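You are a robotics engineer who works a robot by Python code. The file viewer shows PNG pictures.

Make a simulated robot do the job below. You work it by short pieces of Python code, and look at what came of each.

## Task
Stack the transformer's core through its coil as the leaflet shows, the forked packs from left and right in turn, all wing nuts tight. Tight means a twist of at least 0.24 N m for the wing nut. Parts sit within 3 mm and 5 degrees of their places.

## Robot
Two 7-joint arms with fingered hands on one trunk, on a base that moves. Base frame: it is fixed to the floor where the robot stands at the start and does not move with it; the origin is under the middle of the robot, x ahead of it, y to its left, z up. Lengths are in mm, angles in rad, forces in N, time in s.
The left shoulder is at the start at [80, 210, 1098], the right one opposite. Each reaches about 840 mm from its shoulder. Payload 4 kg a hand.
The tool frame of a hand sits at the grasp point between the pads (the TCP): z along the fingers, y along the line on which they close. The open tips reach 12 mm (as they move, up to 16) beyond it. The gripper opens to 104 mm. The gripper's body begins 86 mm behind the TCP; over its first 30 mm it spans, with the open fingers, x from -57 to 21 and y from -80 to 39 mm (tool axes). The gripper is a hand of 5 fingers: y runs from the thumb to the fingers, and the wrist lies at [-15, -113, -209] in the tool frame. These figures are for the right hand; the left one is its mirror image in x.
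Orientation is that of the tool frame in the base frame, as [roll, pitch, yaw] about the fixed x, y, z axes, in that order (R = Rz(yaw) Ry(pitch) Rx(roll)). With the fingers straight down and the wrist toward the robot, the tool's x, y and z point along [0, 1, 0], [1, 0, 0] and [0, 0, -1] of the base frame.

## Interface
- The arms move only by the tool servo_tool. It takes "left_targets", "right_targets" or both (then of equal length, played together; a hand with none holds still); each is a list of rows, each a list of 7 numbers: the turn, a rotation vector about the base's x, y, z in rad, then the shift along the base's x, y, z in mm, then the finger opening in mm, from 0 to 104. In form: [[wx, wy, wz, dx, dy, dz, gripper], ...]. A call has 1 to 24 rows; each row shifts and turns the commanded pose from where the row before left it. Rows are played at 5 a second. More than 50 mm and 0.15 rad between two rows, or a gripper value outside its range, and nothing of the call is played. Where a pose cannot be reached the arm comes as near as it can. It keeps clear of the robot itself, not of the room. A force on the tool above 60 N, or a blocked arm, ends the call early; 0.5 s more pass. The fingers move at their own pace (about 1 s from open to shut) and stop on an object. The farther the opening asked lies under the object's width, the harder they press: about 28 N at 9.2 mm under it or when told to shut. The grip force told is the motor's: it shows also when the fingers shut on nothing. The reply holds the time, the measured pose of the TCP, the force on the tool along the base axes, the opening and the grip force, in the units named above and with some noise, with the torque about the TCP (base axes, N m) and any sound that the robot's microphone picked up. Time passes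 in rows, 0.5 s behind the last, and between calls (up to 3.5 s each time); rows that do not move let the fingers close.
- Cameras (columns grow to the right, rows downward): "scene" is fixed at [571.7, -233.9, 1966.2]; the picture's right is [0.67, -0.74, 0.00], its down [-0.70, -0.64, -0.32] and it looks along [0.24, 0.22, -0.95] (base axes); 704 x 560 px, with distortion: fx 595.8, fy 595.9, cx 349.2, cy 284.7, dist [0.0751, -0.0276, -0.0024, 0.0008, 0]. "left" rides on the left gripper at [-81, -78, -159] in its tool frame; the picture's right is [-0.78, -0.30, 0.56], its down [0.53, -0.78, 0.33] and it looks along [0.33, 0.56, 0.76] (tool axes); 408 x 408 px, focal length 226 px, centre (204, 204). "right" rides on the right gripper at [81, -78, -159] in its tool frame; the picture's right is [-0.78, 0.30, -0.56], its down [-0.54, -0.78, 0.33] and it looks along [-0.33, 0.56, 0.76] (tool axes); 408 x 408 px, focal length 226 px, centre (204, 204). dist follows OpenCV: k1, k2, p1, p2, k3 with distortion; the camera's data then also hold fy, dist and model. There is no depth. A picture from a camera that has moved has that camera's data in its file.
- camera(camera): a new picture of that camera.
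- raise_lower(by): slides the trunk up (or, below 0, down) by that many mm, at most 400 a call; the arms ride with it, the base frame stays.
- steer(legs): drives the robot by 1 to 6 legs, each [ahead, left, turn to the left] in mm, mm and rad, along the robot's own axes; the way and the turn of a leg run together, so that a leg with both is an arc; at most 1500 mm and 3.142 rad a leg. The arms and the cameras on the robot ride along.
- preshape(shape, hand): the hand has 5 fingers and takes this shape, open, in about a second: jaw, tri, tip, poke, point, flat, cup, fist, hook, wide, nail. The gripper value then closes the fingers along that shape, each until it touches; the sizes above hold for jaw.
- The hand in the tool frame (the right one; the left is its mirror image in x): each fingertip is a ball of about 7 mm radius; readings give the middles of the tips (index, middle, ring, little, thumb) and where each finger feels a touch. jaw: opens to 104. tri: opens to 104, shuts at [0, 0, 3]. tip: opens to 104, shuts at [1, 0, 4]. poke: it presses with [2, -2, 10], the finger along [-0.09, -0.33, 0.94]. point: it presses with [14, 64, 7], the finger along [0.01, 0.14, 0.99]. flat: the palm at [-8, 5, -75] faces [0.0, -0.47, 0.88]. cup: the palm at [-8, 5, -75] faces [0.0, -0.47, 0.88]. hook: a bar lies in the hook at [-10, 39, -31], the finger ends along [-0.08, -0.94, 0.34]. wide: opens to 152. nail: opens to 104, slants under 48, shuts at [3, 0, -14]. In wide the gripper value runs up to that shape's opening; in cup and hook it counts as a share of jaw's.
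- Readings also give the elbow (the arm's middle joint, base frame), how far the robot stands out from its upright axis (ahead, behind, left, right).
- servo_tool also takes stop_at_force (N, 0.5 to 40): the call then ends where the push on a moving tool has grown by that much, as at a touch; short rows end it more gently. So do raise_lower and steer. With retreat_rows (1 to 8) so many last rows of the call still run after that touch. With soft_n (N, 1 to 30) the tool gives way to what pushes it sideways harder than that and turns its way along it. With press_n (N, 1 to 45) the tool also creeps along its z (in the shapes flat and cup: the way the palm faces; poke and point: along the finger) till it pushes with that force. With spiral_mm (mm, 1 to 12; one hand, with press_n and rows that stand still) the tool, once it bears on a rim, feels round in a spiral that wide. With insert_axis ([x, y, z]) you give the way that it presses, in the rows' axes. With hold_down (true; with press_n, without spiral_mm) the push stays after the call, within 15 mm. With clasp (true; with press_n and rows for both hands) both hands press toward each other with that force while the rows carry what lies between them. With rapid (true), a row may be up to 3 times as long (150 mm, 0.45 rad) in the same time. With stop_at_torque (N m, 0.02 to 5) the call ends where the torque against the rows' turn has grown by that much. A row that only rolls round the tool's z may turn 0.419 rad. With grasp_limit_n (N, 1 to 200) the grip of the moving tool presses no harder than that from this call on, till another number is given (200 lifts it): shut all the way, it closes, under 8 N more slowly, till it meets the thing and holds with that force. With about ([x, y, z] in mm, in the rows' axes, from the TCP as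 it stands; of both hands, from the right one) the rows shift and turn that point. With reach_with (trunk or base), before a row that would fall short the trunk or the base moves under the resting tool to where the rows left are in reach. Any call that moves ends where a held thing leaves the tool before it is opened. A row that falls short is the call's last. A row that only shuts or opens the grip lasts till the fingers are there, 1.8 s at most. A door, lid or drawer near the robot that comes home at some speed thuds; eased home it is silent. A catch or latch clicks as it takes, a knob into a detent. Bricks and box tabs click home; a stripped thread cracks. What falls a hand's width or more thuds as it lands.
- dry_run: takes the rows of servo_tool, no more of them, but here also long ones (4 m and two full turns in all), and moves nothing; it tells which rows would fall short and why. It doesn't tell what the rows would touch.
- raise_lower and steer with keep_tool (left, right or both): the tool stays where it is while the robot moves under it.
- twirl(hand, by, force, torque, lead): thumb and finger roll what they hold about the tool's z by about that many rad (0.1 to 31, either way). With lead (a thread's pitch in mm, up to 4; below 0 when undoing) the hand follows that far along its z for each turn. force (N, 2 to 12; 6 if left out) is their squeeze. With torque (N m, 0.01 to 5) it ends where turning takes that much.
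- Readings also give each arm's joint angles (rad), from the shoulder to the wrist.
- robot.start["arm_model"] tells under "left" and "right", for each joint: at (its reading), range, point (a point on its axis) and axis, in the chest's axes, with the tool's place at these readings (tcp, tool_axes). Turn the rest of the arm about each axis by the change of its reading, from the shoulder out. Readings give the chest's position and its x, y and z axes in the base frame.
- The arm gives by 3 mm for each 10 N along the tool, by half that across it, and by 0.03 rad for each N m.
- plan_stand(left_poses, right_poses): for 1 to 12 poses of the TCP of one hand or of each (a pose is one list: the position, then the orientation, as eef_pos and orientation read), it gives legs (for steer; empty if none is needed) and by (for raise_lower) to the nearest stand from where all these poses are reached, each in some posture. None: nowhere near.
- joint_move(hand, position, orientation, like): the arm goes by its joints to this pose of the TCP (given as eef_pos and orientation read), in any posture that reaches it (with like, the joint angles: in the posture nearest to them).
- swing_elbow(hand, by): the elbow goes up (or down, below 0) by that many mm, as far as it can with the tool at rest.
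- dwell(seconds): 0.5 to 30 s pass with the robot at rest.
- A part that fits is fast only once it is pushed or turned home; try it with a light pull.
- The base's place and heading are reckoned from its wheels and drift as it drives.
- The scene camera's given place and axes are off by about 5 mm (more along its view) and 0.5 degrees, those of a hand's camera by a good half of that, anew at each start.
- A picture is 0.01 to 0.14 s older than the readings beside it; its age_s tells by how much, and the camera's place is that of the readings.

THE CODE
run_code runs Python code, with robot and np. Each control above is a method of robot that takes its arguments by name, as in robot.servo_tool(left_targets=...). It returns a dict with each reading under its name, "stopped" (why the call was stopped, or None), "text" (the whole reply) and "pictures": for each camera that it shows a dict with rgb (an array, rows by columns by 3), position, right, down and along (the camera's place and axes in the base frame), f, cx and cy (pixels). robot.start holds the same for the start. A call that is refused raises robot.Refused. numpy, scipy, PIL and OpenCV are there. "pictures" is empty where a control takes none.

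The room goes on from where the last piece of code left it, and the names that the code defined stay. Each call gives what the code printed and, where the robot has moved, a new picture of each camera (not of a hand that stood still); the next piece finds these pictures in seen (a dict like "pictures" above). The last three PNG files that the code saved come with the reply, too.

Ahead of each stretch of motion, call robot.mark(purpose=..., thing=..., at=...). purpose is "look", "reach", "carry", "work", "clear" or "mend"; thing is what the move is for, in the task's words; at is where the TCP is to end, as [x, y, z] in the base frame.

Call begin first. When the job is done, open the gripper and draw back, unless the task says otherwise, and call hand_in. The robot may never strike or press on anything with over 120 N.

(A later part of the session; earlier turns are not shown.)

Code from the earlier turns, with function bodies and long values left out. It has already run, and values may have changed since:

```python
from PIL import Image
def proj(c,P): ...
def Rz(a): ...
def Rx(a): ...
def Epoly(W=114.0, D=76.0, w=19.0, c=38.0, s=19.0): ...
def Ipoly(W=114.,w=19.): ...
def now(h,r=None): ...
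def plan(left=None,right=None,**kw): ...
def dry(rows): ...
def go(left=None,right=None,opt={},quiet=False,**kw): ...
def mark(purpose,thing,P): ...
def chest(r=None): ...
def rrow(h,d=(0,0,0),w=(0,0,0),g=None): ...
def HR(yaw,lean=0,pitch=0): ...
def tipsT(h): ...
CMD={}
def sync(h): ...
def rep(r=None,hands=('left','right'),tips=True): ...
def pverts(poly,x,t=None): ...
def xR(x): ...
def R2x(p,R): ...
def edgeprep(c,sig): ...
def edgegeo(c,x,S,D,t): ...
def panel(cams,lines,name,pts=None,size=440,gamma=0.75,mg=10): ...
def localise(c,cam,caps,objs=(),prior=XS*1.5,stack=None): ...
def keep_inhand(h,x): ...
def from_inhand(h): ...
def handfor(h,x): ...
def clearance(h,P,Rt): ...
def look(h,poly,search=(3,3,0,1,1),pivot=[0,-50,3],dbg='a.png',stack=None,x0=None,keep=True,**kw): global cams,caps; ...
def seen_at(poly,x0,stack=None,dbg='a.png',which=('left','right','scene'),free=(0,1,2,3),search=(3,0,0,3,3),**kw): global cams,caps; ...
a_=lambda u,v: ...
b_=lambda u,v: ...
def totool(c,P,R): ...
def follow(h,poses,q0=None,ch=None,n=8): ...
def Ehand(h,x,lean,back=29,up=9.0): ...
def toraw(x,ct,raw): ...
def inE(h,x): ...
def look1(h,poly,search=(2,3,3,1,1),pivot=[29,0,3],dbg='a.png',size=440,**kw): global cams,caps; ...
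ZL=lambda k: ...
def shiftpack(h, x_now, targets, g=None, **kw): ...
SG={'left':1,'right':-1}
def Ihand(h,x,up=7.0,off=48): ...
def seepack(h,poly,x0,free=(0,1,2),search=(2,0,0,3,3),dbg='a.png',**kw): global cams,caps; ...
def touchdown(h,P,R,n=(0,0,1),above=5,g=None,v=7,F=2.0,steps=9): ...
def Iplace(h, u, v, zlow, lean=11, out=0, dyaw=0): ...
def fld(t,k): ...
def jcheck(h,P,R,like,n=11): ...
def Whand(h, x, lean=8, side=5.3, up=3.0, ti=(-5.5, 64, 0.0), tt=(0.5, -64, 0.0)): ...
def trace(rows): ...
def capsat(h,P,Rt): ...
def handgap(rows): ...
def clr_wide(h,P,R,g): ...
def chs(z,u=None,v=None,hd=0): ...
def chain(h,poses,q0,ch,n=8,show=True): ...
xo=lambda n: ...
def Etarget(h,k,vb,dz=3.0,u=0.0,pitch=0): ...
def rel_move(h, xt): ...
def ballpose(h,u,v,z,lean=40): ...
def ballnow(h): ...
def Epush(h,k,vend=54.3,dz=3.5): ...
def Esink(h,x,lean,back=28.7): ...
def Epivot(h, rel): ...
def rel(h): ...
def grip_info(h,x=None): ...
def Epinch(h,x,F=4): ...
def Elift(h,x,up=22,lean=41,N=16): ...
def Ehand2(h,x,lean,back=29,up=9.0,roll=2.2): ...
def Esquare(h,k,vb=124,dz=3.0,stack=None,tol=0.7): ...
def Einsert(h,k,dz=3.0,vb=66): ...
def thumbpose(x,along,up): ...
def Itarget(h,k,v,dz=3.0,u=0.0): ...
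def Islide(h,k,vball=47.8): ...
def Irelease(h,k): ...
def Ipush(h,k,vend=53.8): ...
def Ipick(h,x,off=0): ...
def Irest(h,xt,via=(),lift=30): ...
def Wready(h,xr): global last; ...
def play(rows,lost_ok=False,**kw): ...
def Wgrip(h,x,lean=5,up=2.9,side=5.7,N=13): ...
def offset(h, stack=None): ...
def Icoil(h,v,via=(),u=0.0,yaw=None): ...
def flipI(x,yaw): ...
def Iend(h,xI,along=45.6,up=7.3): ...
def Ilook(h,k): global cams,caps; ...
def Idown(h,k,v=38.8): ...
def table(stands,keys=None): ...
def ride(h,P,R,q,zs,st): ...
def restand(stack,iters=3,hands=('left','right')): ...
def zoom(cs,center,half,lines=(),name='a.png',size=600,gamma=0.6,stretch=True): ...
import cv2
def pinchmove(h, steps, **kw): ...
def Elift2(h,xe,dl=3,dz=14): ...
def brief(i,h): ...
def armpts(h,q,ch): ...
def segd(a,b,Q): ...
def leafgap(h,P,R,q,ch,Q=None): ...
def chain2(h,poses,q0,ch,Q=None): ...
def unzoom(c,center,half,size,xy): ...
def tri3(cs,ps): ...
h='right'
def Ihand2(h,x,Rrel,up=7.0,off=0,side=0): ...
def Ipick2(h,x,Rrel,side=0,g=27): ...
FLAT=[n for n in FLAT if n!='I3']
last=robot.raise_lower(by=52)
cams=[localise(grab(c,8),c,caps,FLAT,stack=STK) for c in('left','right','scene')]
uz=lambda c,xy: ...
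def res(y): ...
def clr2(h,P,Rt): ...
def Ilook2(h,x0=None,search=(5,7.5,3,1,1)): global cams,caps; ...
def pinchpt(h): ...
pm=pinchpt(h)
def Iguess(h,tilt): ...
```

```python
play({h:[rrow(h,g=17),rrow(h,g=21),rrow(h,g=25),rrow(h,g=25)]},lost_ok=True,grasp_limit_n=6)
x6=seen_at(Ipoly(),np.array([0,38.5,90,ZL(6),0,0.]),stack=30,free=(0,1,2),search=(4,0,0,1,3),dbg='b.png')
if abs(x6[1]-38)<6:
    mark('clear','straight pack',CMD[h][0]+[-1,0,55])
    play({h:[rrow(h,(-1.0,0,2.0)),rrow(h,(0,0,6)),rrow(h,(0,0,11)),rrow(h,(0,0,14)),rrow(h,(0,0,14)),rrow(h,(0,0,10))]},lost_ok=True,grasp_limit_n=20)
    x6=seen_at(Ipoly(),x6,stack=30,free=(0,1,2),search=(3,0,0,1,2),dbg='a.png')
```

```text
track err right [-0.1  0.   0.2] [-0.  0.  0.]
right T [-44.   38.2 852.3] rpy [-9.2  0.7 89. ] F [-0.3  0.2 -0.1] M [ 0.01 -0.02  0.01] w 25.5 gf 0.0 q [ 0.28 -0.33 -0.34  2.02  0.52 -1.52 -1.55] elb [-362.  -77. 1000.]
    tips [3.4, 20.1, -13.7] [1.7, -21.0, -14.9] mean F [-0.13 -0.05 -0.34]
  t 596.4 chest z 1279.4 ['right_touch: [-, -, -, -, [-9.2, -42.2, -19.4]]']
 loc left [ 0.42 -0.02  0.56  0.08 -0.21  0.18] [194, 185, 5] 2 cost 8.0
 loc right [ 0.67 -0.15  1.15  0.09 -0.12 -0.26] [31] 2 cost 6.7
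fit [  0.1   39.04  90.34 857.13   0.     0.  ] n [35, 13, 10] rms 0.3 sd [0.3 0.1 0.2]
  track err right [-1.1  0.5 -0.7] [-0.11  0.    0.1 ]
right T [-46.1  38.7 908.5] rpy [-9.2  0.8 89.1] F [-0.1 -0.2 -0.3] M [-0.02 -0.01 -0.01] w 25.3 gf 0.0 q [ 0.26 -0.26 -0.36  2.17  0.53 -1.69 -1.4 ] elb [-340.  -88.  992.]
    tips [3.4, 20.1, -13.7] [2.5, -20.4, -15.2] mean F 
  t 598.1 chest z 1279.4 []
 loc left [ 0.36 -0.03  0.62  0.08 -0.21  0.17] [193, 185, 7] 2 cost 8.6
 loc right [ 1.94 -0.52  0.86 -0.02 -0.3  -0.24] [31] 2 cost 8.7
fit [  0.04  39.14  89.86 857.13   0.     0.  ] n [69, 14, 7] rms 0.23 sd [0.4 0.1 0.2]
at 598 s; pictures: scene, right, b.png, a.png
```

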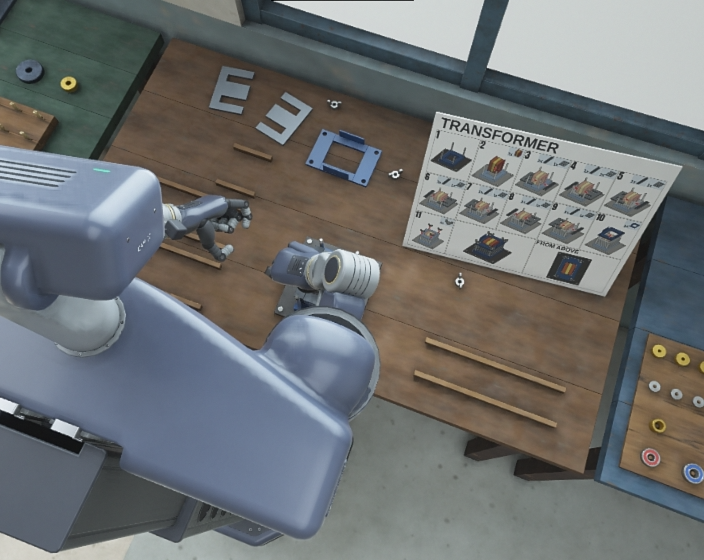

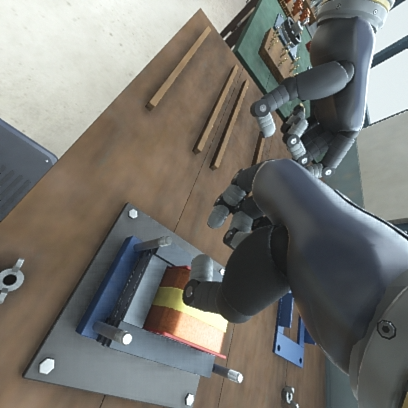

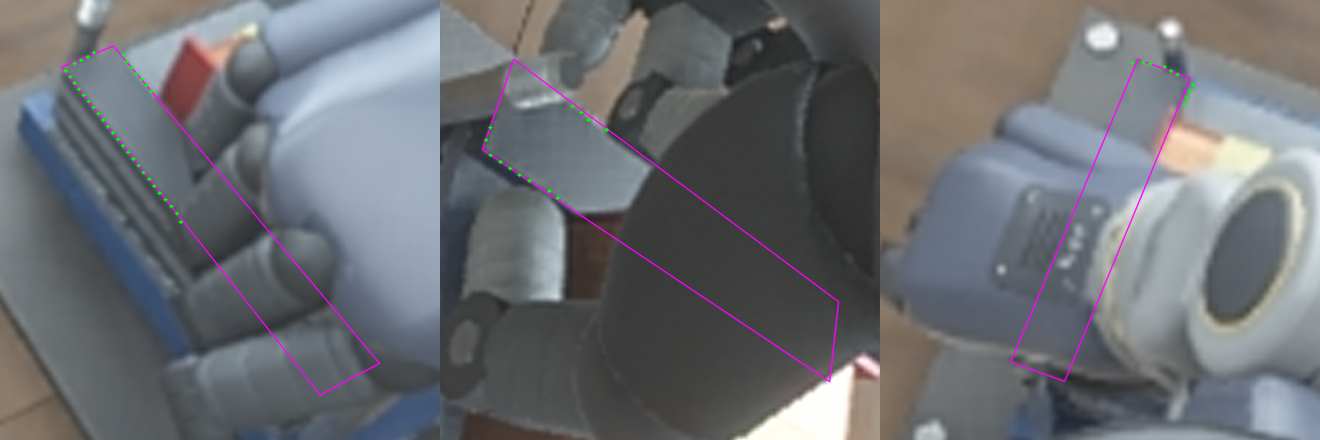

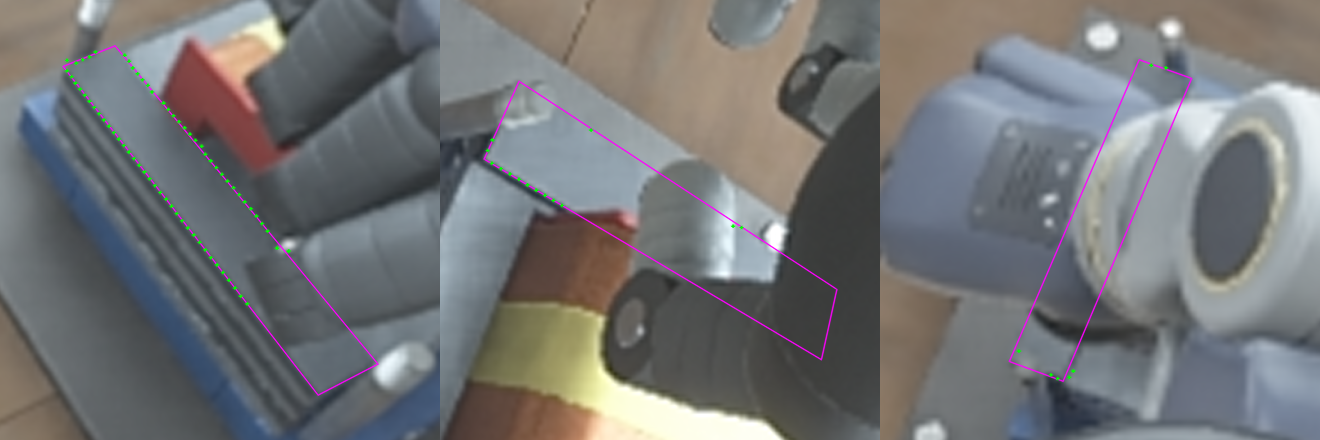

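```python
STK=36
xb=seen_at(Epoly(),xo('Eb'),stack=36,which=('scene','left'),free=(0,1,2))
Pb,Rb2=Ehand2(h,xb,35,back=29.5,up=15,roll=1.3)
def boxpts(c,ax,hs,z0,z1,n=(15,3,4)):
    a,b,z=np.meshgrid(np.linspace(-hs[0],hs[0],n[0]),np.linspace(-hs[1],hs[1],n[1]),np.linspace(z0,z1,n[2])); R_=Rz(np.radians(ax))
    return np.c_[a.ravel(),b.ravel(),z.ravel()]@R_.T+[c[0],c[1],0]
FRP=np.vstack([boxpts((292.4,78.8),88.3,(71.7,47),807,807,(25,17,1)),boxpts((337.7,77.4),88.3,(30,1.5),807,829),boxpts((247.1,80.2),88.3,(30,1.5),807,829)])
N1P=boxpts((407,145.6),-78,(17,8),801,821,(7,3,3))
def capgap(h,P,R,Q): cp_=capsat(h,P,R); return round(float((np.linalg.norm(cp_[:,None,:3]-Q[None],axis=2)-cp_[:,None,3]).min()),1)
print(Pb,capgap(h,Pb-[0,0,6],Rb2,FRP),capgap(h,Pb-[0,0,6],Rb2,N1P))
P0,R0=CMD[h]; W1=[(P0+[25,0,18],HR(80,-4),28),(np.array([160,55,930.]),HR(30,14),34)]
rows=plan(right=W1,vmax=36,rnd=25); print(handgap(rows)); dry(rows)
q=chain2(h,[now(h)]+[w[:2] for w in W1],last[h+'_joint angles'],chest())
q=chain2(h,[(np.array([160,55,880.]),HR(30,14)),(Pb+[-50,-40,85],Rb2),(Pb,Rb2),(Pb+[0,0,-6],Rb2)],q,chs(1229))
```

```text
loc left [ 0.36 -0.03  0.62  0.08 -0.21  0.17] [193, 185, 7] 2 cost 8.8
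fit [328.38 202.16  76.33 801.22   0.     0.  ] n [233, 203] rms 0.21 sd [0.2 0.1 0.2]
[337.21493745 237.20754882 803.40238757] 13.7 36.2
[ 72.  73.  65.  59.  64.  77.  95. 117. 135. 141. 144.]
11 rows; dry: every row is in reach
right fingertips at the last pose, as now bent (base frame): [[979.0, 182.0, 944.0], [979.0, 152.0, 973.0], [991.0, 138.0, 978.0], [1000.0, 130.0, 981.0], [955.0, 150.0, 945.0]]
[-46.  39. 908.] [ 0.25 -0.27 -0.38  2.19  0.51 -1.69 -1.37] err 0 mg 0.32 elb [-338.  -93.  992.] wr [ -66.  -72. 1119.] leaf (337, 242)
[-20.  38. 927.] [ 0.28 -0.11 -0.42  2.16  0.55 -1.74 -1.1 ] err 0 mg 0.27 elb [-294. -103.  980.] wr [ -39.  -74. 1137.] leaf (322, 233)
[160.  55. 930.] [ 0.19  0.35 -0.41  1.68  0.49 -1.4  -0.12] err 0 mg 0.6 elb [-160. -132.  987.] wr [  94.  -58. 1129.] leaf (205, 100)
[160.  55. 880.] [ 0.19  0.35 -0.41  1.69  0.49 -1.41 -0.12] err 0 mg 0.6 elb [-160. -132.  937.] wr [  94.  -58. 1079.] leaf (181, 89)
[287. 197. 888.] [-0.27  0.62 -0.34  1.2   0.03 -0.96  1.09] err 0 mg 1.05 elb [-87. -72. 970.] wr [ 149.   95. 1054.] leaf (221, 177)
[337. 237. 803.] [-0.4   0.83 -0.33  0.56  0.02 -0.55  1.18] err 0 mg 0.53 elb [ -47.  -33. 1009.] wr [199. 135. 969.] leaf (211, 191)
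[337. 237. 797.] [-0.4   0.84 -0.33  0.53  0.01 -0.53  1.19] err 0 mg 0.5 elb [ -46.  -32. 1010.] wr [199. 135. 963.] leaf (211, 190)
at 598 s; pictures: scene, a.png
```

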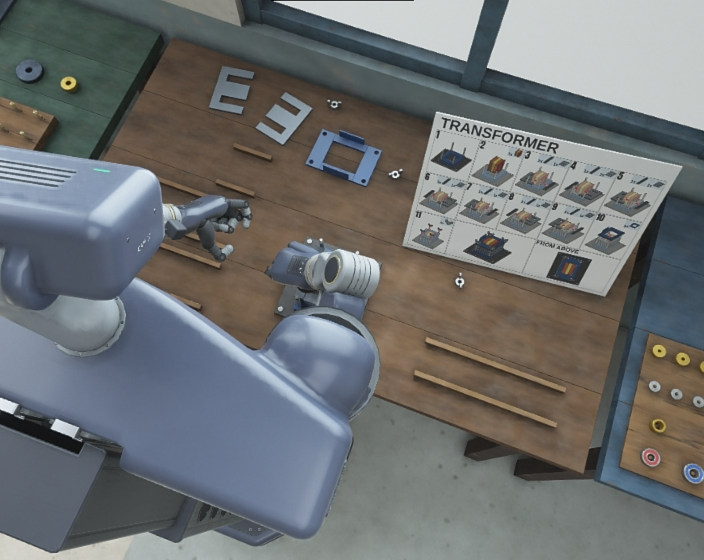

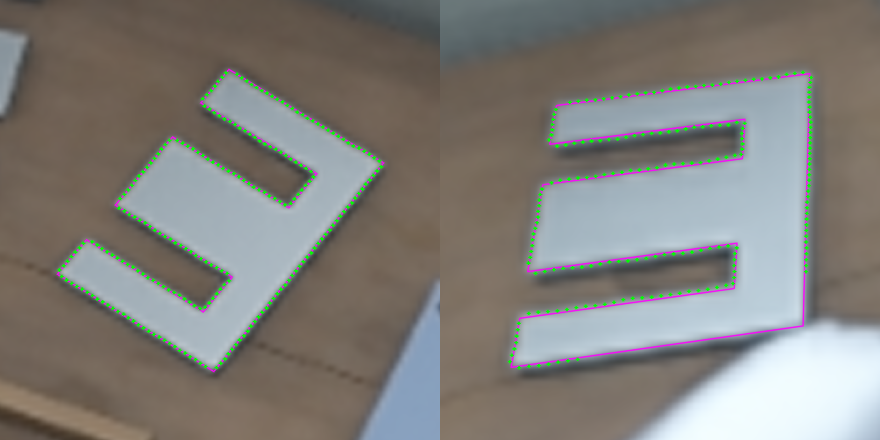

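```python
mark('reach','forked pack',Pb)
play(rows,quiet=True)
last=robot.raise_lower(by=-(last['chest position'][2]-1231)); sync('left'); sync('right')
rows=plan(right=[(Pb+[-55,-45,85],Rz(np.radians(4))@Rb2,39.5),(Pb+[0,0,22],Rb2,39.5)],vmax=34,rnd=30); print(handgap(rows)); dry(rows)
play(rows)
xe=seepack(h,Epoly(),xb,free=(0,1,2,3)); print(inE(h,xe))
```

```text
[142. 133. 127. 127. 134. 146. 139. 128. 121. 119. 119.]
11 rows; dry: every row is in reach
right fingertips at the last pose, as now bent (base frame): [[1088.0, 398.0, 838.0], [1064.0, 368.0, 860.0], [1064.0, 348.0, 857.0], [1064.0, 336.0, 856.0], [1039.0, 391.0, 840.0]]
  track err right [-0.6  1.  -2.3] [0.11 0.35 0.11]
right T [336.6 238.2 823.1] rpy [ 35.    1.7 -13.6] F [0.1 0.5 0.1] M [ 0.    0.   -0.01] w 39.6 gf 0.1 q [-0.39  0.83 -0.29  0.62  0.04 -0.6   1.12] elb [ -51.  -33. 1012.]
    tips [2.3, 26.0, -15.1] [0.3, -28.5, -15.4] mean F 
  t 605.4 chest z 1231.2 []
fit [330.46 201.73  76.57 800.3    0.     0.  ] n [119] rms 0.16 sd [0.2 0.1 0.2 0.3]
  diff [ 2.1 -0.4  0.2 -0.9  0.   0. ]
[[30.0, -23.9, 35.7], [28.4, 30.6, 36.4]]
at 605 s; pictures: scene, right, left, a.png
```

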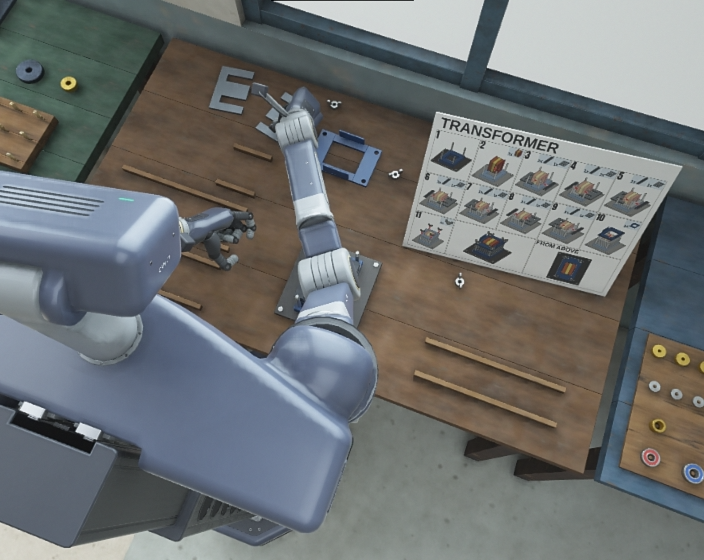

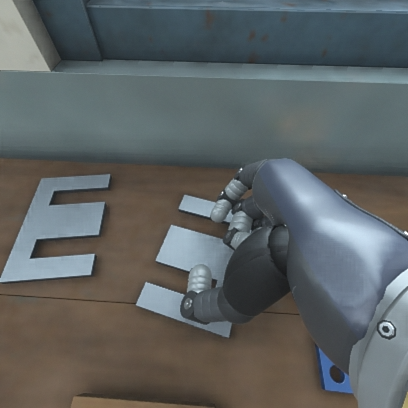

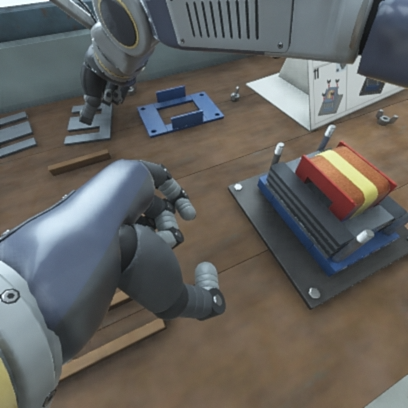

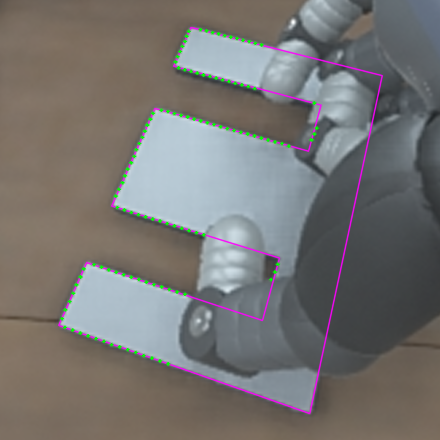

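```python
def Edown(h,xe,bias=0.0):
    P,R=Ehand2(h,xe,35,back=29.5,up=15,roll=1.3); off=(CMD[h][0]-now(h)[0])*0.5
    t=np.array(inE(h,xe)); Pn,Rn=now(h); d=xR(xe)@[29.5-t[:,0].mean(),bias-t[:,1].mean(),15-t[:,2].mean()]
    go(**{h:[(Pn+d+off,R,39.5)]},vmax=9,quiet=True)
    xe=seepack(h,Epoly(),xe,free=(0,1,2,3),search=None); t=np.array(inE(h,xe)); print(t.tolist())
    d=np.clip(xR(xe)@[29.5-t[:,0].mean(),bias-t[:,1].mean(),0],-2,2)*0.7
    play({h:[rrow(h,(d[0],d[1],-0.8))]+[rrow(h,(0,0,-1.1))]*10},stop_at_force=2.0,quiet=True); print(last['stopped'],inE(h,xe))
    play({h:[rrow(h,g=35)]*4},press_n=5,insert_axis=[0,0,-1],grasp_limit_n=6,quiet=True); rep(hands=[h])
    xe=seepack(h,Epoly(),xe,free=(0,1,2,3),search=None); grip_info(h,xe); return xe
xe=Edown(h,xe,bias=0.7)
```

```text
fit [330.51 201.77  76.67 799.83   0.     0.  ] n [126] rms 0.13 sd [0.2 0.1 0.1 0.3]
  diff [ 0.1  0.   0.1 -0.5  0.   0. ]
[[30.8, -27.2, 17.1], [29.1, 27.3, 17.7]]
stopped in row 7 (right hand): the force on the tool changed by as much as was asked; the commanded pose now lies on the row's line, as far along as the tool got [[29.8, -25.5, 10.3], [27.7, 29.7, 13.0]]
right T [338.5 237.7 798.3] rpy [ 35.3   1.1 -13.6] F [-1.  -0.6  3.5] M [-0.03 -0.08 -0.04] w 33.6 gf 0.8 q [-0.41  0.85 -0.28  0.49  0.02 -0.49  1.13] elb [ -50.  -22. 1016.]
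    tips [1.9, 23.5, -14.5] [2.2, -26.2, -14.7] mean F [-2.29 -0.38  4.93]
  t 610.4 chest z 1229.8 ['right_touch: [[-3.0, 39.0, -12.7], -, -, -, [-2.6, -29.4, -8.6]]']
fit [332.79 201.98  76.7  800.02   0.     0.  ] n [126] rms 0.15 sd [0.2 0.1 0.1 0.2]
  diff [2.3 0.2 0.  0.2 0.  0. ]
tips [[29.1, -21.0, 10.8], [29.5, 28.6, 12.0]] touch [[26.1, -36.4, 6.2], None, None, None, [29.1, 32.0, 4.3]]
at 610 s; pictures: scene, right, a.png
```

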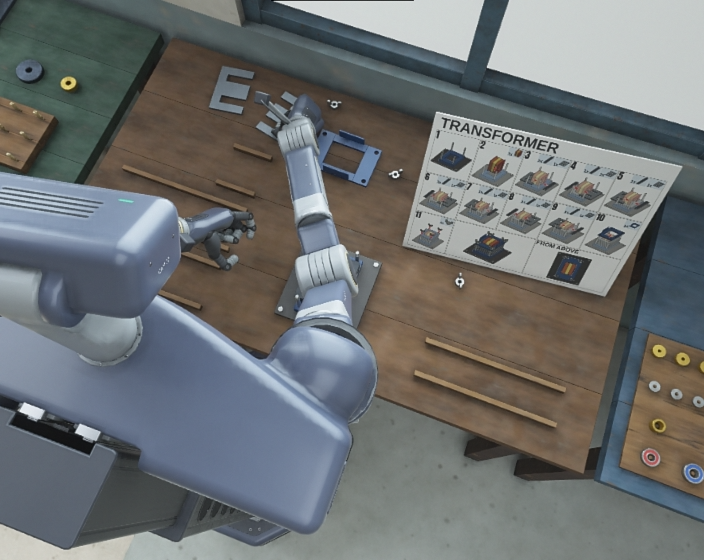

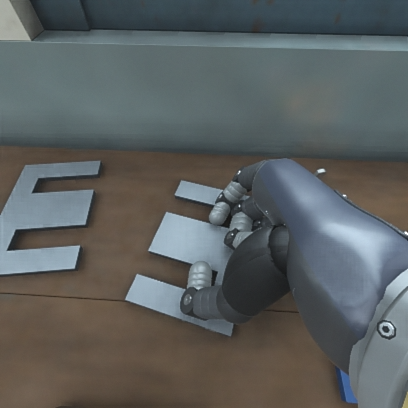

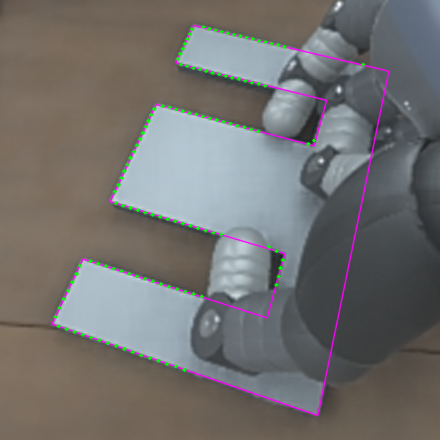

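```python
def Esqueeze(h,xe):
    play({h:[rrow(h,g=18)]*4},press_n=5,insert_axis=[0,0,-1],grasp_limit_n=20,quiet=True); rep(hands=[h])
    xe=seepack(h,Epoly(),xe,free=(0,1,2,3),search=None); grip_info(h,xe); keep_inhand(h,xe)
    P,R=now(h); o=xe[[0,1,3]]; z=[(xR(xe).T@(P+R@np.array(last[h+'_touch'][i])-o))[2] for i in(0,4)]
    return xe,max(z)<4.8 and last[h+'_gripper_force']>17
xe,ok=Esqueeze(h,xe); print(ok)
if ok:
    FLAT=[n for n in FLAT if n!='Eb']; x=Elift2(h,xe)
```

```text
right T [338.2 238.1 798.5] rpy [ 35.2   1.1 -13.4] F [-0.6 -0.9  4.4] M [-0.07 -0.12  0.07] w 32.7 gf 20.1 q [-0.41  0.85 -0.28  0.49  0.03 -0.49  1.13] elb [ -50.  -22. 1016.]
    tips [1.9, 23.5, -14.5] [2.1, -25.1, -15.4] mean F [-0.53 -1.21  5.34]
  t 611.5 chest z 1229.9 ['right_touch: [[-2.1, 18.7, -8.4], -, -, -, [-1.7, -19.7, -7.3]]']
fit [332.14 202.51  76.62 799.23   0.     0.  ] n [126] rms 0.12 sd [0.2 0.1 0.1 0.2]
  diff [-0.6  0.5 -0.1 -0.8  0.   0. ]
tips [[29.2, -21.4, 11.8], [28.9, 27.1, 13.5]] touch [[29.4, -16.5, 4.6], None, None, None, [30.4, 21.9, 4.6]]
True
right T [339.2 238.3 808.6] rpy [ 37.8   1.2 -13.5] F [-0.7  0.3 -3.1] M [-0.01 -0.03  0.01] w 31.7 gf 20.3 q [-0.39  0.81 -0.27  0.57  0.07 -0.5   1.1 ] elb [ -59.  -31. 1007.]
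    tips [1.6, 22.8, -13.5] [1.9, -25.2, -14.0] mean F 
  t 612.9 chest z 1230.4 ['right_touch: [[-3.3, 19.5, -8.5], -, -, -, [-1.9, -19.2, -7.2]]']
fit [332.31 202.46  76.38 807.54   0.21  -1.15] n [125] rms 0.13 sd [0.2 0.2 0.2 0.7 0.3 0.6]
  was [333.  202.7  76.5 807.7   0.1  -2.6]
tips [[29.7, -21.2, 11.7], [29.5, 26.7, 13.1]] touch [[28.7, -17.8, 4.8], None, None, None, [30.6, 20.9, 5.3]]
rel 36.7
at 613 s; pictures: scene, right, a.png
```

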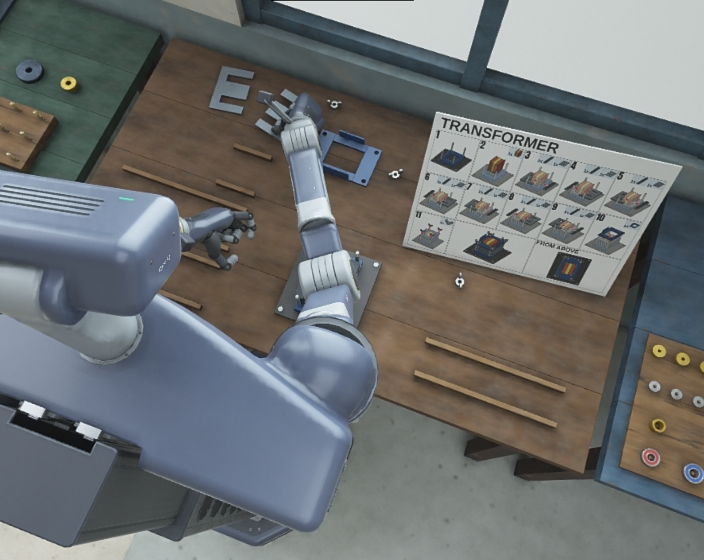

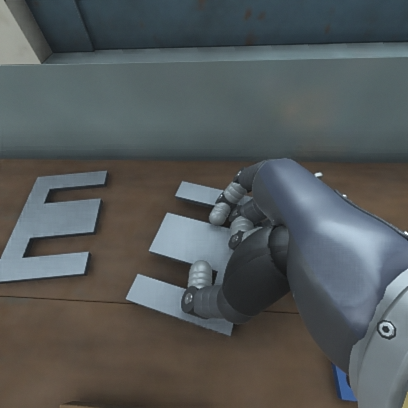

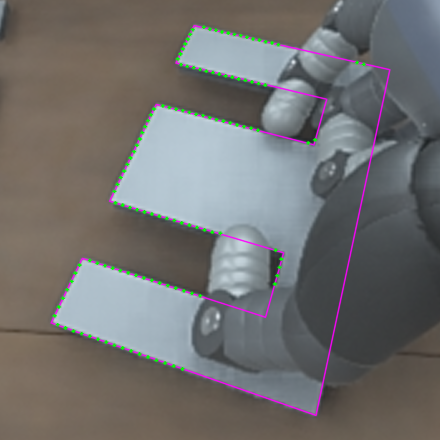

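```python
x=look(h,Epoly(),search=(1,1.5,1.5,2,2),pivot=[30,0,3],stack=36,keep=False); grip_info(h,x)
xs=[np.array([322,200,77,832,0,0.]),np.array([215,175,82,845,0,0.]),np.array([150,95,86,858,0,0.]),np.array([130,40,88,902,0,0.]),np.array([25,-135,90,903,0,0.]),np.array([0,-140,90,885,0,0.]),np.array([0,-130,90,864,0,0.])]
W=[(*handfor(h,y),18) for y in xs]
chain2(h,[now(h)]+[w[:2] for w in W],last[h+'_joint angles'],chest())
rows=plan(right=W+[(*handfor(h,Etarget(h,6,68)),18)],vmax=22,wmax=0.085,rnd=22); dry(rows); print(handgap(rows))
print([capgap(h,P,R,FRP) for P,R in trace(rows)[h]][:14])
```

```text
loc left [ 0.19 -0.38  0.7  -0.04 -0.16  0.13] [118, 8] 2 cost 6.2
 loc right [-1.12  0.23  0.75  0.13  0.03  0.08] [215] 0 cost 3.9
fit [331.01 203.02  76.58 807.92   0.53  -2.13] n [136, 126, 97] rms 0.29 sd [0.2 0.1 0.1 0.4 0.2 0.4]
  was [332.3 202.5  76.4 807.5   0.2  -1.1]
tips [[29.6, -22.7, 10.9], [29.6, 25.3, 12.1]] touch [[28.5, -19.3, 4.1], None, None, None, [30.5, 19.4, 4.3]]
[339. 238. 809.] [-0.4   0.81 -0.27  0.59  0.04 -0.52  1.12] err 0 mg 0.55 elb [ -52.  -33. 1005.] wr [199. 128. 967.] leaf (208, 184)
[328. 236. 832.] [-0.38  0.76 -0.28  0.75  0.03 -0.64  1.11] err 0 mg 0.72 elb [-60. -40. 996.] wr [190. 127. 993.] leaf (214, 186)
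[218. 211. 845.] [-0.31  0.39 -0.32  1.35  0.03 -0.86  1.02] err 0 mg 1.15 elb [-147.  -84.  942.] wr [  90.   91. 1006.] leaf (240, 192)
[151. 131. 858.] [-0.12  0.1  -0.28  1.73  0.21 -0.98  0.67] err 0 mg 0.84 elb [-231. -112.  926.] wr [  31.    2. 1019.] leaf (228, 135)
[129.  76. 902.] [-0.01  0.05 -0.19  1.94  0.36 -1.19  0.47] err 0 mg 0.63 elb [-248. -111.  926.] wr [  14.  -57. 1063.] leaf (243, 95)
[ 23. -99. 903.] [ 0.37 -0.18  0.29  2.13  0.88 -1.63 -0.22] err 0 mg 0.38 elb [-307.  -76.  935.] wr [ -87. -236. 1064.] leaf (337, 113)
[  -2. -104.  885.] [ 0.4  -0.28  0.33  2.12  0.93 -1.61 -0.32] err 0 mg 0.4 elb [-332.  -63.  944.] wr [-112. -241. 1046.] leaf (351, 126)
[ -2. -94. 864.] [ 0.39 -0.33  0.29  2.08  0.92 -1.51 -0.36] err 0 mg 0.48 elb [-347.  -59.  950.] wr [-112. -231. 1025.] leaf (339, 115)
31 rows; dry: every row is in reach
right fingertips at the last pose, as now bent (base frame): [[870.0, 29.0, 870.0], [860.0, -12.0, 900.0], [864.0, -30.0, 896.0], [868.0, -42.0, 893.0], [826.0, 11.0, 872.0]]
[113. 112. 100.  90.  82.  75.  71.  73.  76.  69.  65.  64.  68.  77.  90. 105. 120. 136. 153. 170. 187. 206. 224. 243. 256. 258. 249. 229. 209. 195. 189.]
[26.8, 36.9, 38.1, 39.0, 40.5, 38.6, 38.5, 43.5, 46.0, 53.7, 56.5, 64.5, 77.0, 90.1]
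at 613 s; pictures: scene, a.png
```

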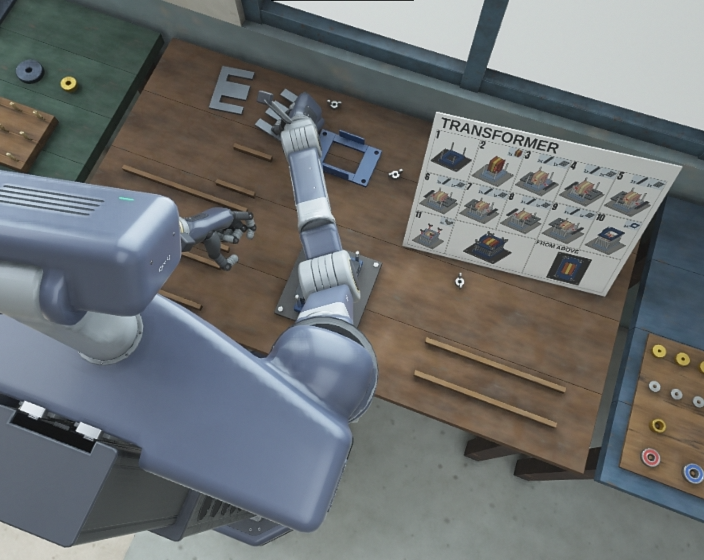

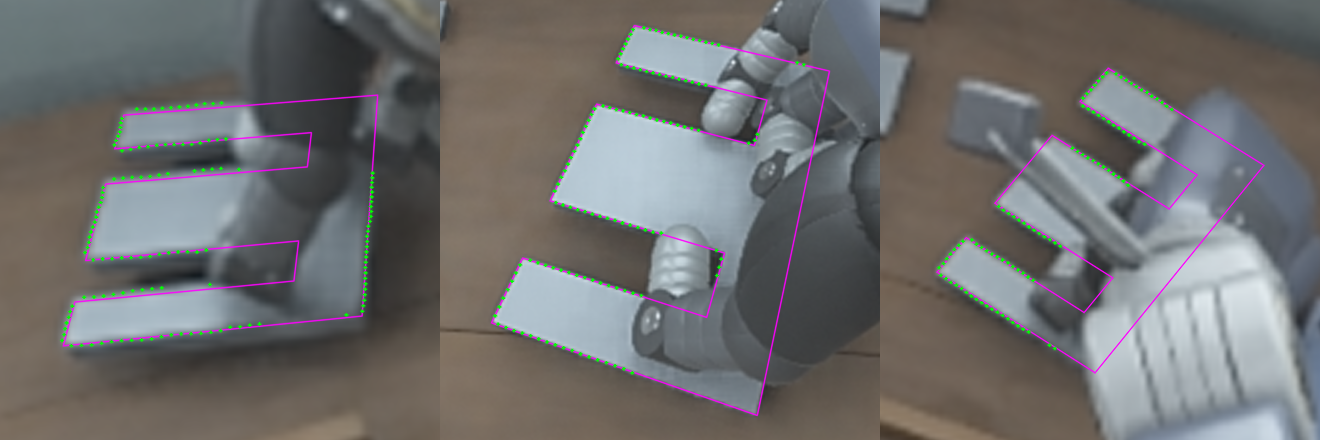

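```python
keep_inhand(h,x)
xs=[np.array([322,202,77,832,0,0.]),np.array([215,172,82,850,0,0.]),np.array([150,90,86,862,0,0.])]
mark('carry','forked pack',handfor(h,Etarget(h,6,68))[0])
go(right=[(*handfor(h,y),18) for y in xs],vmax=20,wmax=0.085,rnd=20,quiet=True); rep(hands=[h])
x=look(h,Epoly(),search=(2,6,1.5,2,2),pivot=[30,0,3],stack=36); grip_info(h); print('rel',rel(h))
```

```text
right T [152.7 126.7 858.3] rpy [35.6  0.8 -4.3] F [-0.   0.2 -2.4] M [-0.   -0.01 -0.02] w 31.6 gf 20.4 q [-0.12  0.1  -0.25  1.72  0.22 -0.98  0.64] elb [-234. -106.  929.]
    tips [1.6, 22.8, -13.5] [1.9, -25.2, -14.0] mean F 
  t 616.9 chest z 1230.0 ['right_touch: [[-3.3, 18.8, -8.2], -, -, -, [-2.7, -19.0, -7.2]]']
 loc left [ 0.29 -0.34  0.62 -0.04 -0.16  0.11] [117, 7] 2 cost 5.7
 loc right [-0.52  0.27 -0.09  0.02  0.08 -0.12] [233] 1 cost 2.6
fit [150.78  88.8   85.54 862.69   0.22   3.47] n [110, 121, 77] rms 0.33 sd [0.2 0.1 0.2 0.5 0.2 0.5]
  was [150.3  90.6  85.8 859.    0.1   0.1]
tips [[31.0, -21.9, 9.2], [30.7, 26.1, 10.2]] touch [[30.5, -17.8, 2.0], None, None, None, [31.5, 20.0, 2.0]]
rel 39.1
at 617 s; pictures: scene, right, a.png
```

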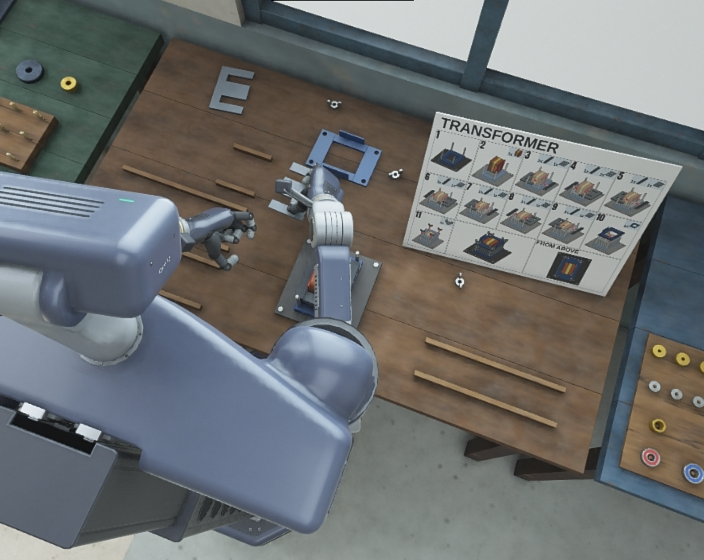

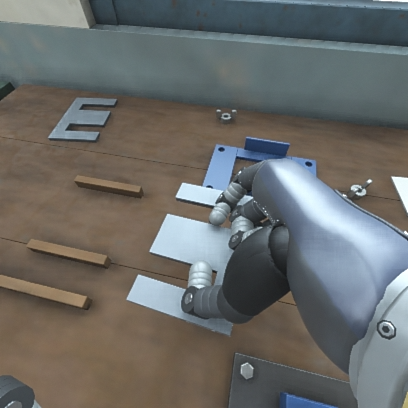

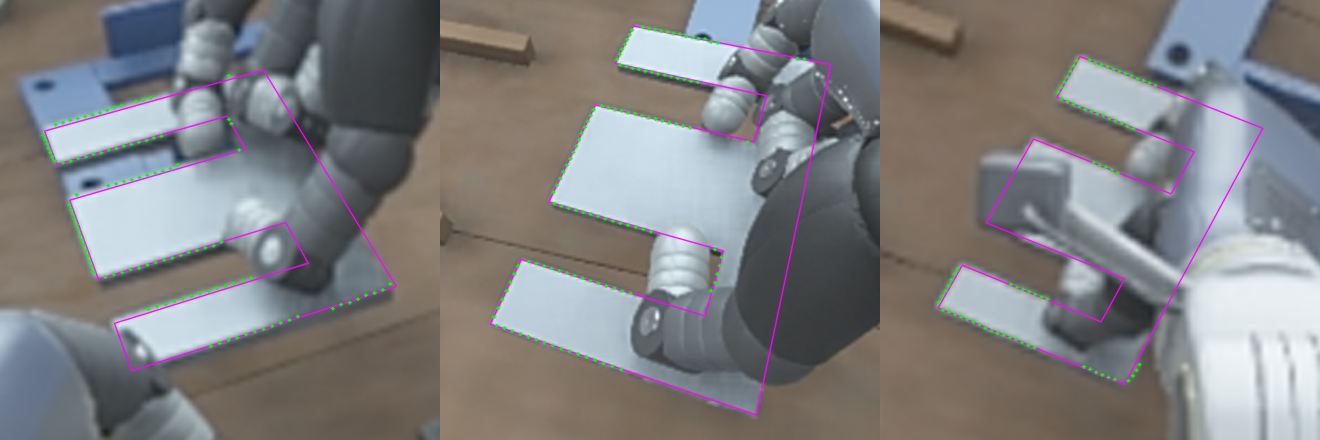

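```python
xs=[np.array([146,72,87,908,0,0.]),np.array([22,-140,90,908,0,0.]),np.array([0,-140,90,880,0,0.]),np.array([0,-129,90,862.5,0,0.])]
go(right=[(*handfor(h,y),18) for y in xs],vmax=20,wmax=0.085,rnd=16,quiet=True); rep(hands=[h])
x=look(h,Epoly(),search=(2,4.5,1.5,2,2),pivot=[30,0,3],stack=36); grip_info(h); print('rel',rel(h))
ok=Esquare(h,6,vb=125.5,dz=3.6,stack=36); print(ok,from_inhand(h).round(1),'rel',rel(h)); rep(hands=[h])
```

```text
right T [ -0.8 -91.4 858.9] rpy [39.   0.6  0.1] F [ 0.4  0.2 -2.5] M [0.02 0.01 0.01] w 31.3 gf 19.9 q [ 0.38 -0.31  0.31  2.01  0.96 -1.5  -0.39] elb [-345.  -60.  950.]
    tips [1.6, 22.8, -13.5] [1.9, -25.2, -14.0] mean F 
  t 621.8 chest z 1230.6 ['right_touch: [[-3.1, 17.5, -7.6], -, [-25.3, 16.3, -29.7], -, [-1.8, -19.6, -6.7]]']
 loc left [ 0.28 -0.3   0.76 -0.01 -0.25  0.11] [119, 8] 2 cost 6.3
 loc right [ 0.29  1.33 -0.11 -0.03  0.15 -0.05] [233, 6] 1 cost 7.2
fit [   1.42 -128.11   89.79  861.11    0.25    2.21] n [66, 119, 124] rms 0.31 sd [0.2 0.1 0.2 0.8 0.3 0.7]
  was [   0.2 -129.5   89.9  861.1   -0.     0.1]
tips [[29.2, -20.5, 10.3], [28.8, 27.5, 11.1]] touch [[29.5, -15.2, 2.8], None, [-1.7, -14.2, 4.8], None, [30.9, 21.9, 3.2]]
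rel 41.2
 loc left [ 0.27 -0.31  0.77 -0.01 -0.25  0.11] [120, 8] 2 cost 6.1
 loc right [ 0.36  2.35  0.16  0.01  0.1  -0.16] [232, 6] 1 cost 10.2
fit [  -0.51 -125.76   89.85  860.65    0.23   -0.37] n [63, 120, 123] rms 0.31 sd [0.2 0.2 0.2 0.9 0.3 0.7]
  was [  -0.3 -125.2   89.8  860.2    0.2   -0. ]
tip centre [ -0.3 -49.8 861.1]
True [  -0.5 -125.8   89.9  860.7    0.2   -0.4] rel 40.8
right T [ -2.6 -88.4 859.4] rpy [41.2  0.5  0.1] F [-0.3 -0.1 -2.8] M [-0.02 -0.    0.01] w 31.3 gf 20.0 q [ 0.39 -0.31  0.31  2.    1.   -1.51 -0.39] elb [-349.  -58.  949.]
    tips [1.6, 22.8, -13.5] [1.9, -25.2, -14.0] mean F 
  t 622.6 chest z 1230.6 ['right_touch: [[-3.1, 17.4, -7.8], -, [-25.2, 17.0, -29.6], -, [-1.9, -19.3, -7.4]]']
at 623 s; pictures: scene, right, a.png
```

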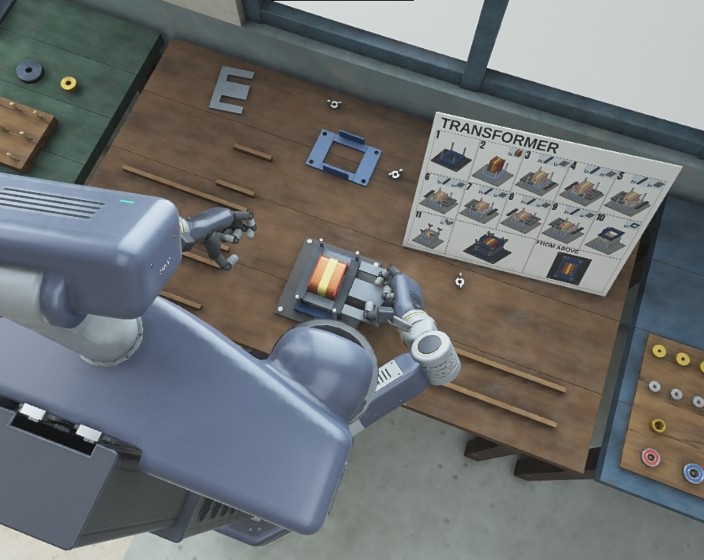

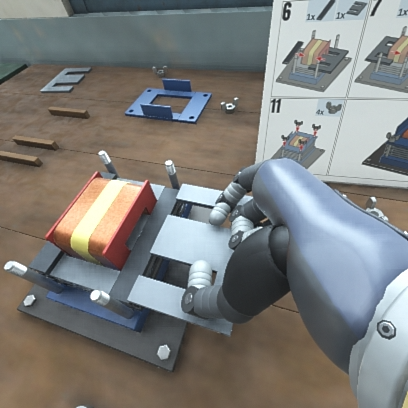

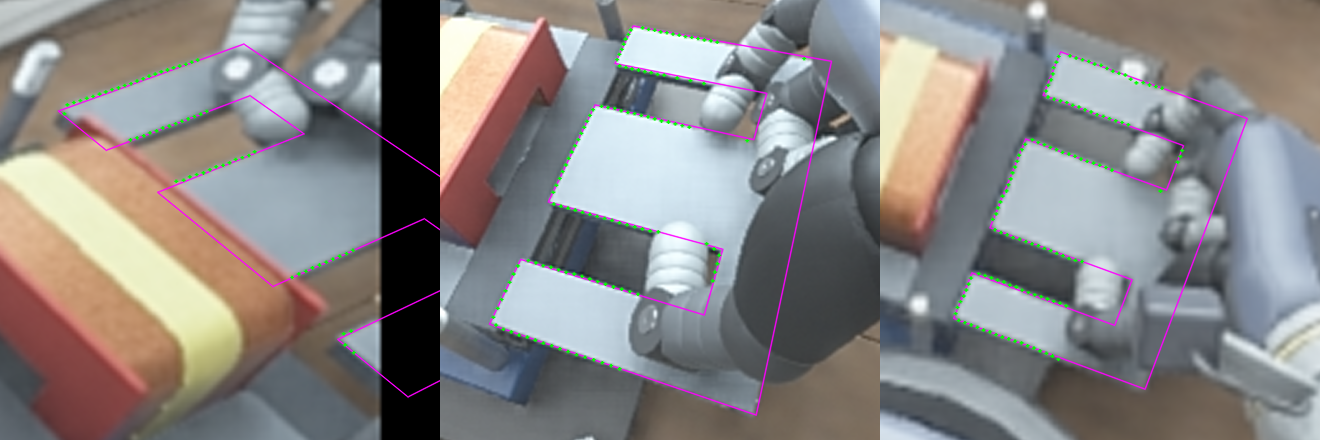

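```python
cB6=cams[1]
ok=Einsert(h,6,dz=3.4,vb=68); print(ok)
x=look(h,Epoly(),search=None,stack=36)
```

```text
right T [ -2.8 -66.9 860.8] rpy [40.7  0.5  0.1] F [ 0.6 -0.  -3.5] M [ 0.04  0.03 -0.01] w 30.6 gf 20.1 q [ 0.37 -0.37  0.25  2.04  0.97 -1.43 -0.35] elb [-364.  -55.  952.]
    tips [2.7, 23.5, -12.9] [1.3, -23.7, -13.6] mean F 
  t 624.5 chest z 1230.6 ['right_touch: [[-1.7, 19.4, -6.6], -, -, -, [-3.1, -18.9, -7.5]]', "stopped in row 7 (right hand): the force on the tool changed by as much as was asked; the commanded pose now lies on the row's line, as far along as the tool got"]
[  -0.8 -104.2   89.8  862.4    0.1    0.2]
False
 loc left [-0.04 -0.61  1.02 -0.08 -0.16  0.05] [120, 8] 2 cost 5.9
 loc right [ 1.35  1.07 -0.3  -0.11  0.02 -0.14] [232, 5] 1 cost 9.2
fit [   0.6  -104.48   91.62  862.23    0.28    2.02] n [56, 114, 114] rms 0.35 sd [0.2 0.1 0.2 0.6 0.2 0.5]
  was [  -0.8 -104.2   89.8  862.4    0.1    0.2]
at 625 s; pictures: scene, right, a.png
```

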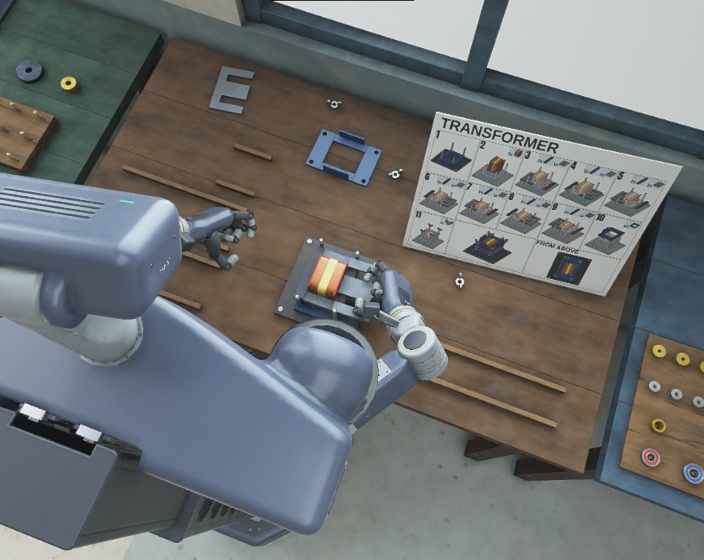

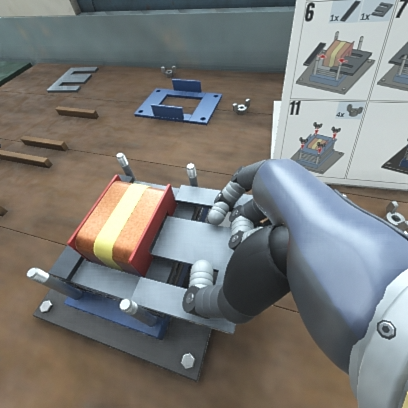

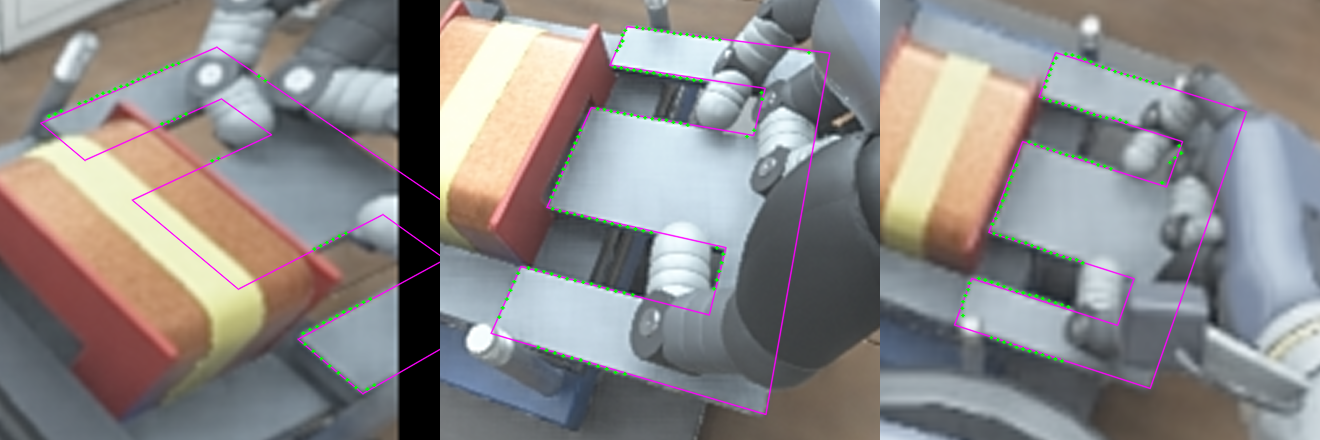

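```python
def flangeview(c,v,name,s=12,u0=-45,u1=45,z0=850,z1=895,gamma=0.7):
    U,Z=np.meshgrid(u0+(np.arange(int((u1-u0)*s))+.5)/s,z1-(np.arange(int((z1-z0)*s))+.5)/s); P=np.stack([U,np.full_like(U,v),Z],-1); px=proj(c,P).astype(np.float32)
    im=cv2.remap(np.asarray(c['rgb'],np.float32),px[...,0],px[...,1],cv2.INTER_CUBIC); im=(255*(np.clip(im,0,255)/255)**gamma).astype(np.uint8).copy()
    for u in range(-40,41,10):
        for z in range(855,895,5): cv2.drawMarker(im,(int((u-u0)*s),int((z1-z)*s)),(0,255,0),cv2.MARKER_CROSS,5,1)
        cv2.putText(im,str(u),(int((u-u0)*s)-10,14),0,0.45,(255,255,0),1)
    for z in range(855,895,5): cv2.putText(im,str(z),(2,int((z1-z)*s)+4),0,0.45,(255,255,0),1)
    if name: Image.fromarray(im).save(name)
    return im
Image.fromarray(np.vstack([flangeview(cB6,-27.6,None),flangeview(cams[1],-27.6,None)])).save('b.png')
```

```text
at 625 s; pictures: b.png
```

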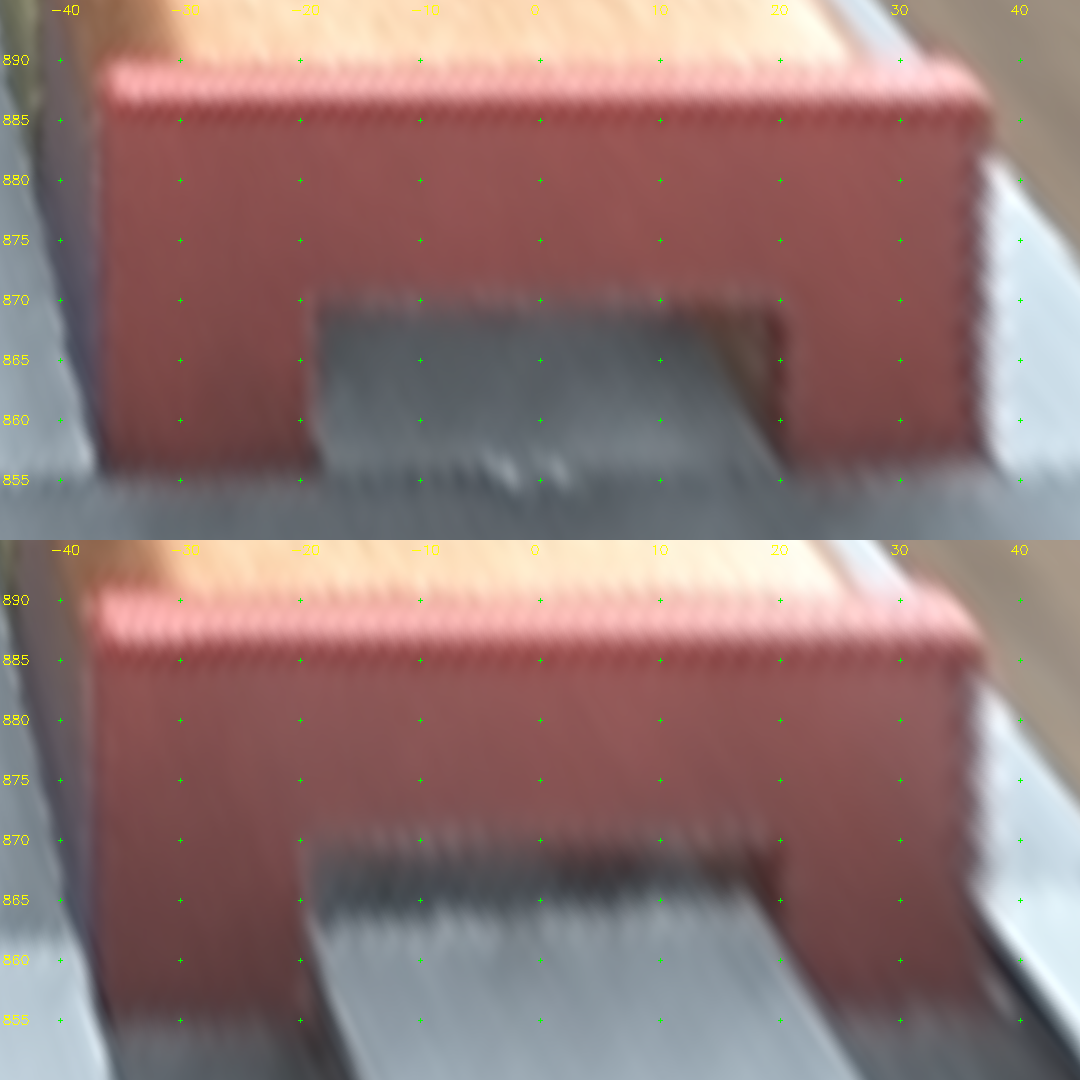

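```python
mark('mend','forked pack',handfor(h,Etarget(h,6,68))[0])
pinchmove(h,[(0.5,-2.5,-0.5,-1.2,0)],vmax=3,quiet=True)
x=look(h,Epoly(),search=(2,1.5,0,1,1),pivot=[30,0,3],stack=36); print('tip centre',(xR(x)@[76,0,0]+x[[0,1,3]]).round(1)); grip_info(h)
flangeview(cams[1],-27.6,'b.png');
```

```text
loc left [ 0.03 -0.63  1.07 -0.09 -0.17  0.07] [120, 7] 2 cost 6.4
 loc right [-0.29  0.96 -0.17 -0.04  0.19 -0.03] [233, 5] 1 cost 8.5
fit [   1.49 -107.82   90.86  860.77   -0.56    1.37] n [59, 120, 118] rms 0.25 sd [0.3 0.1 0.2 0.8 0.2 0.6]
  was [  -0.1 -107.9   90.8  860.1   -0.1    1.7]
tip centre [  0.3 -31.9 858.9]
tips [[30.4, -19.5, 10.0], [30.2, 27.7, 10.2]] touch [[30.5, -14.3, 2.7], None, None, None, [31.5, 23.4, 2.9]]
at 625 s; pictures: scene, a.png, b.png
```

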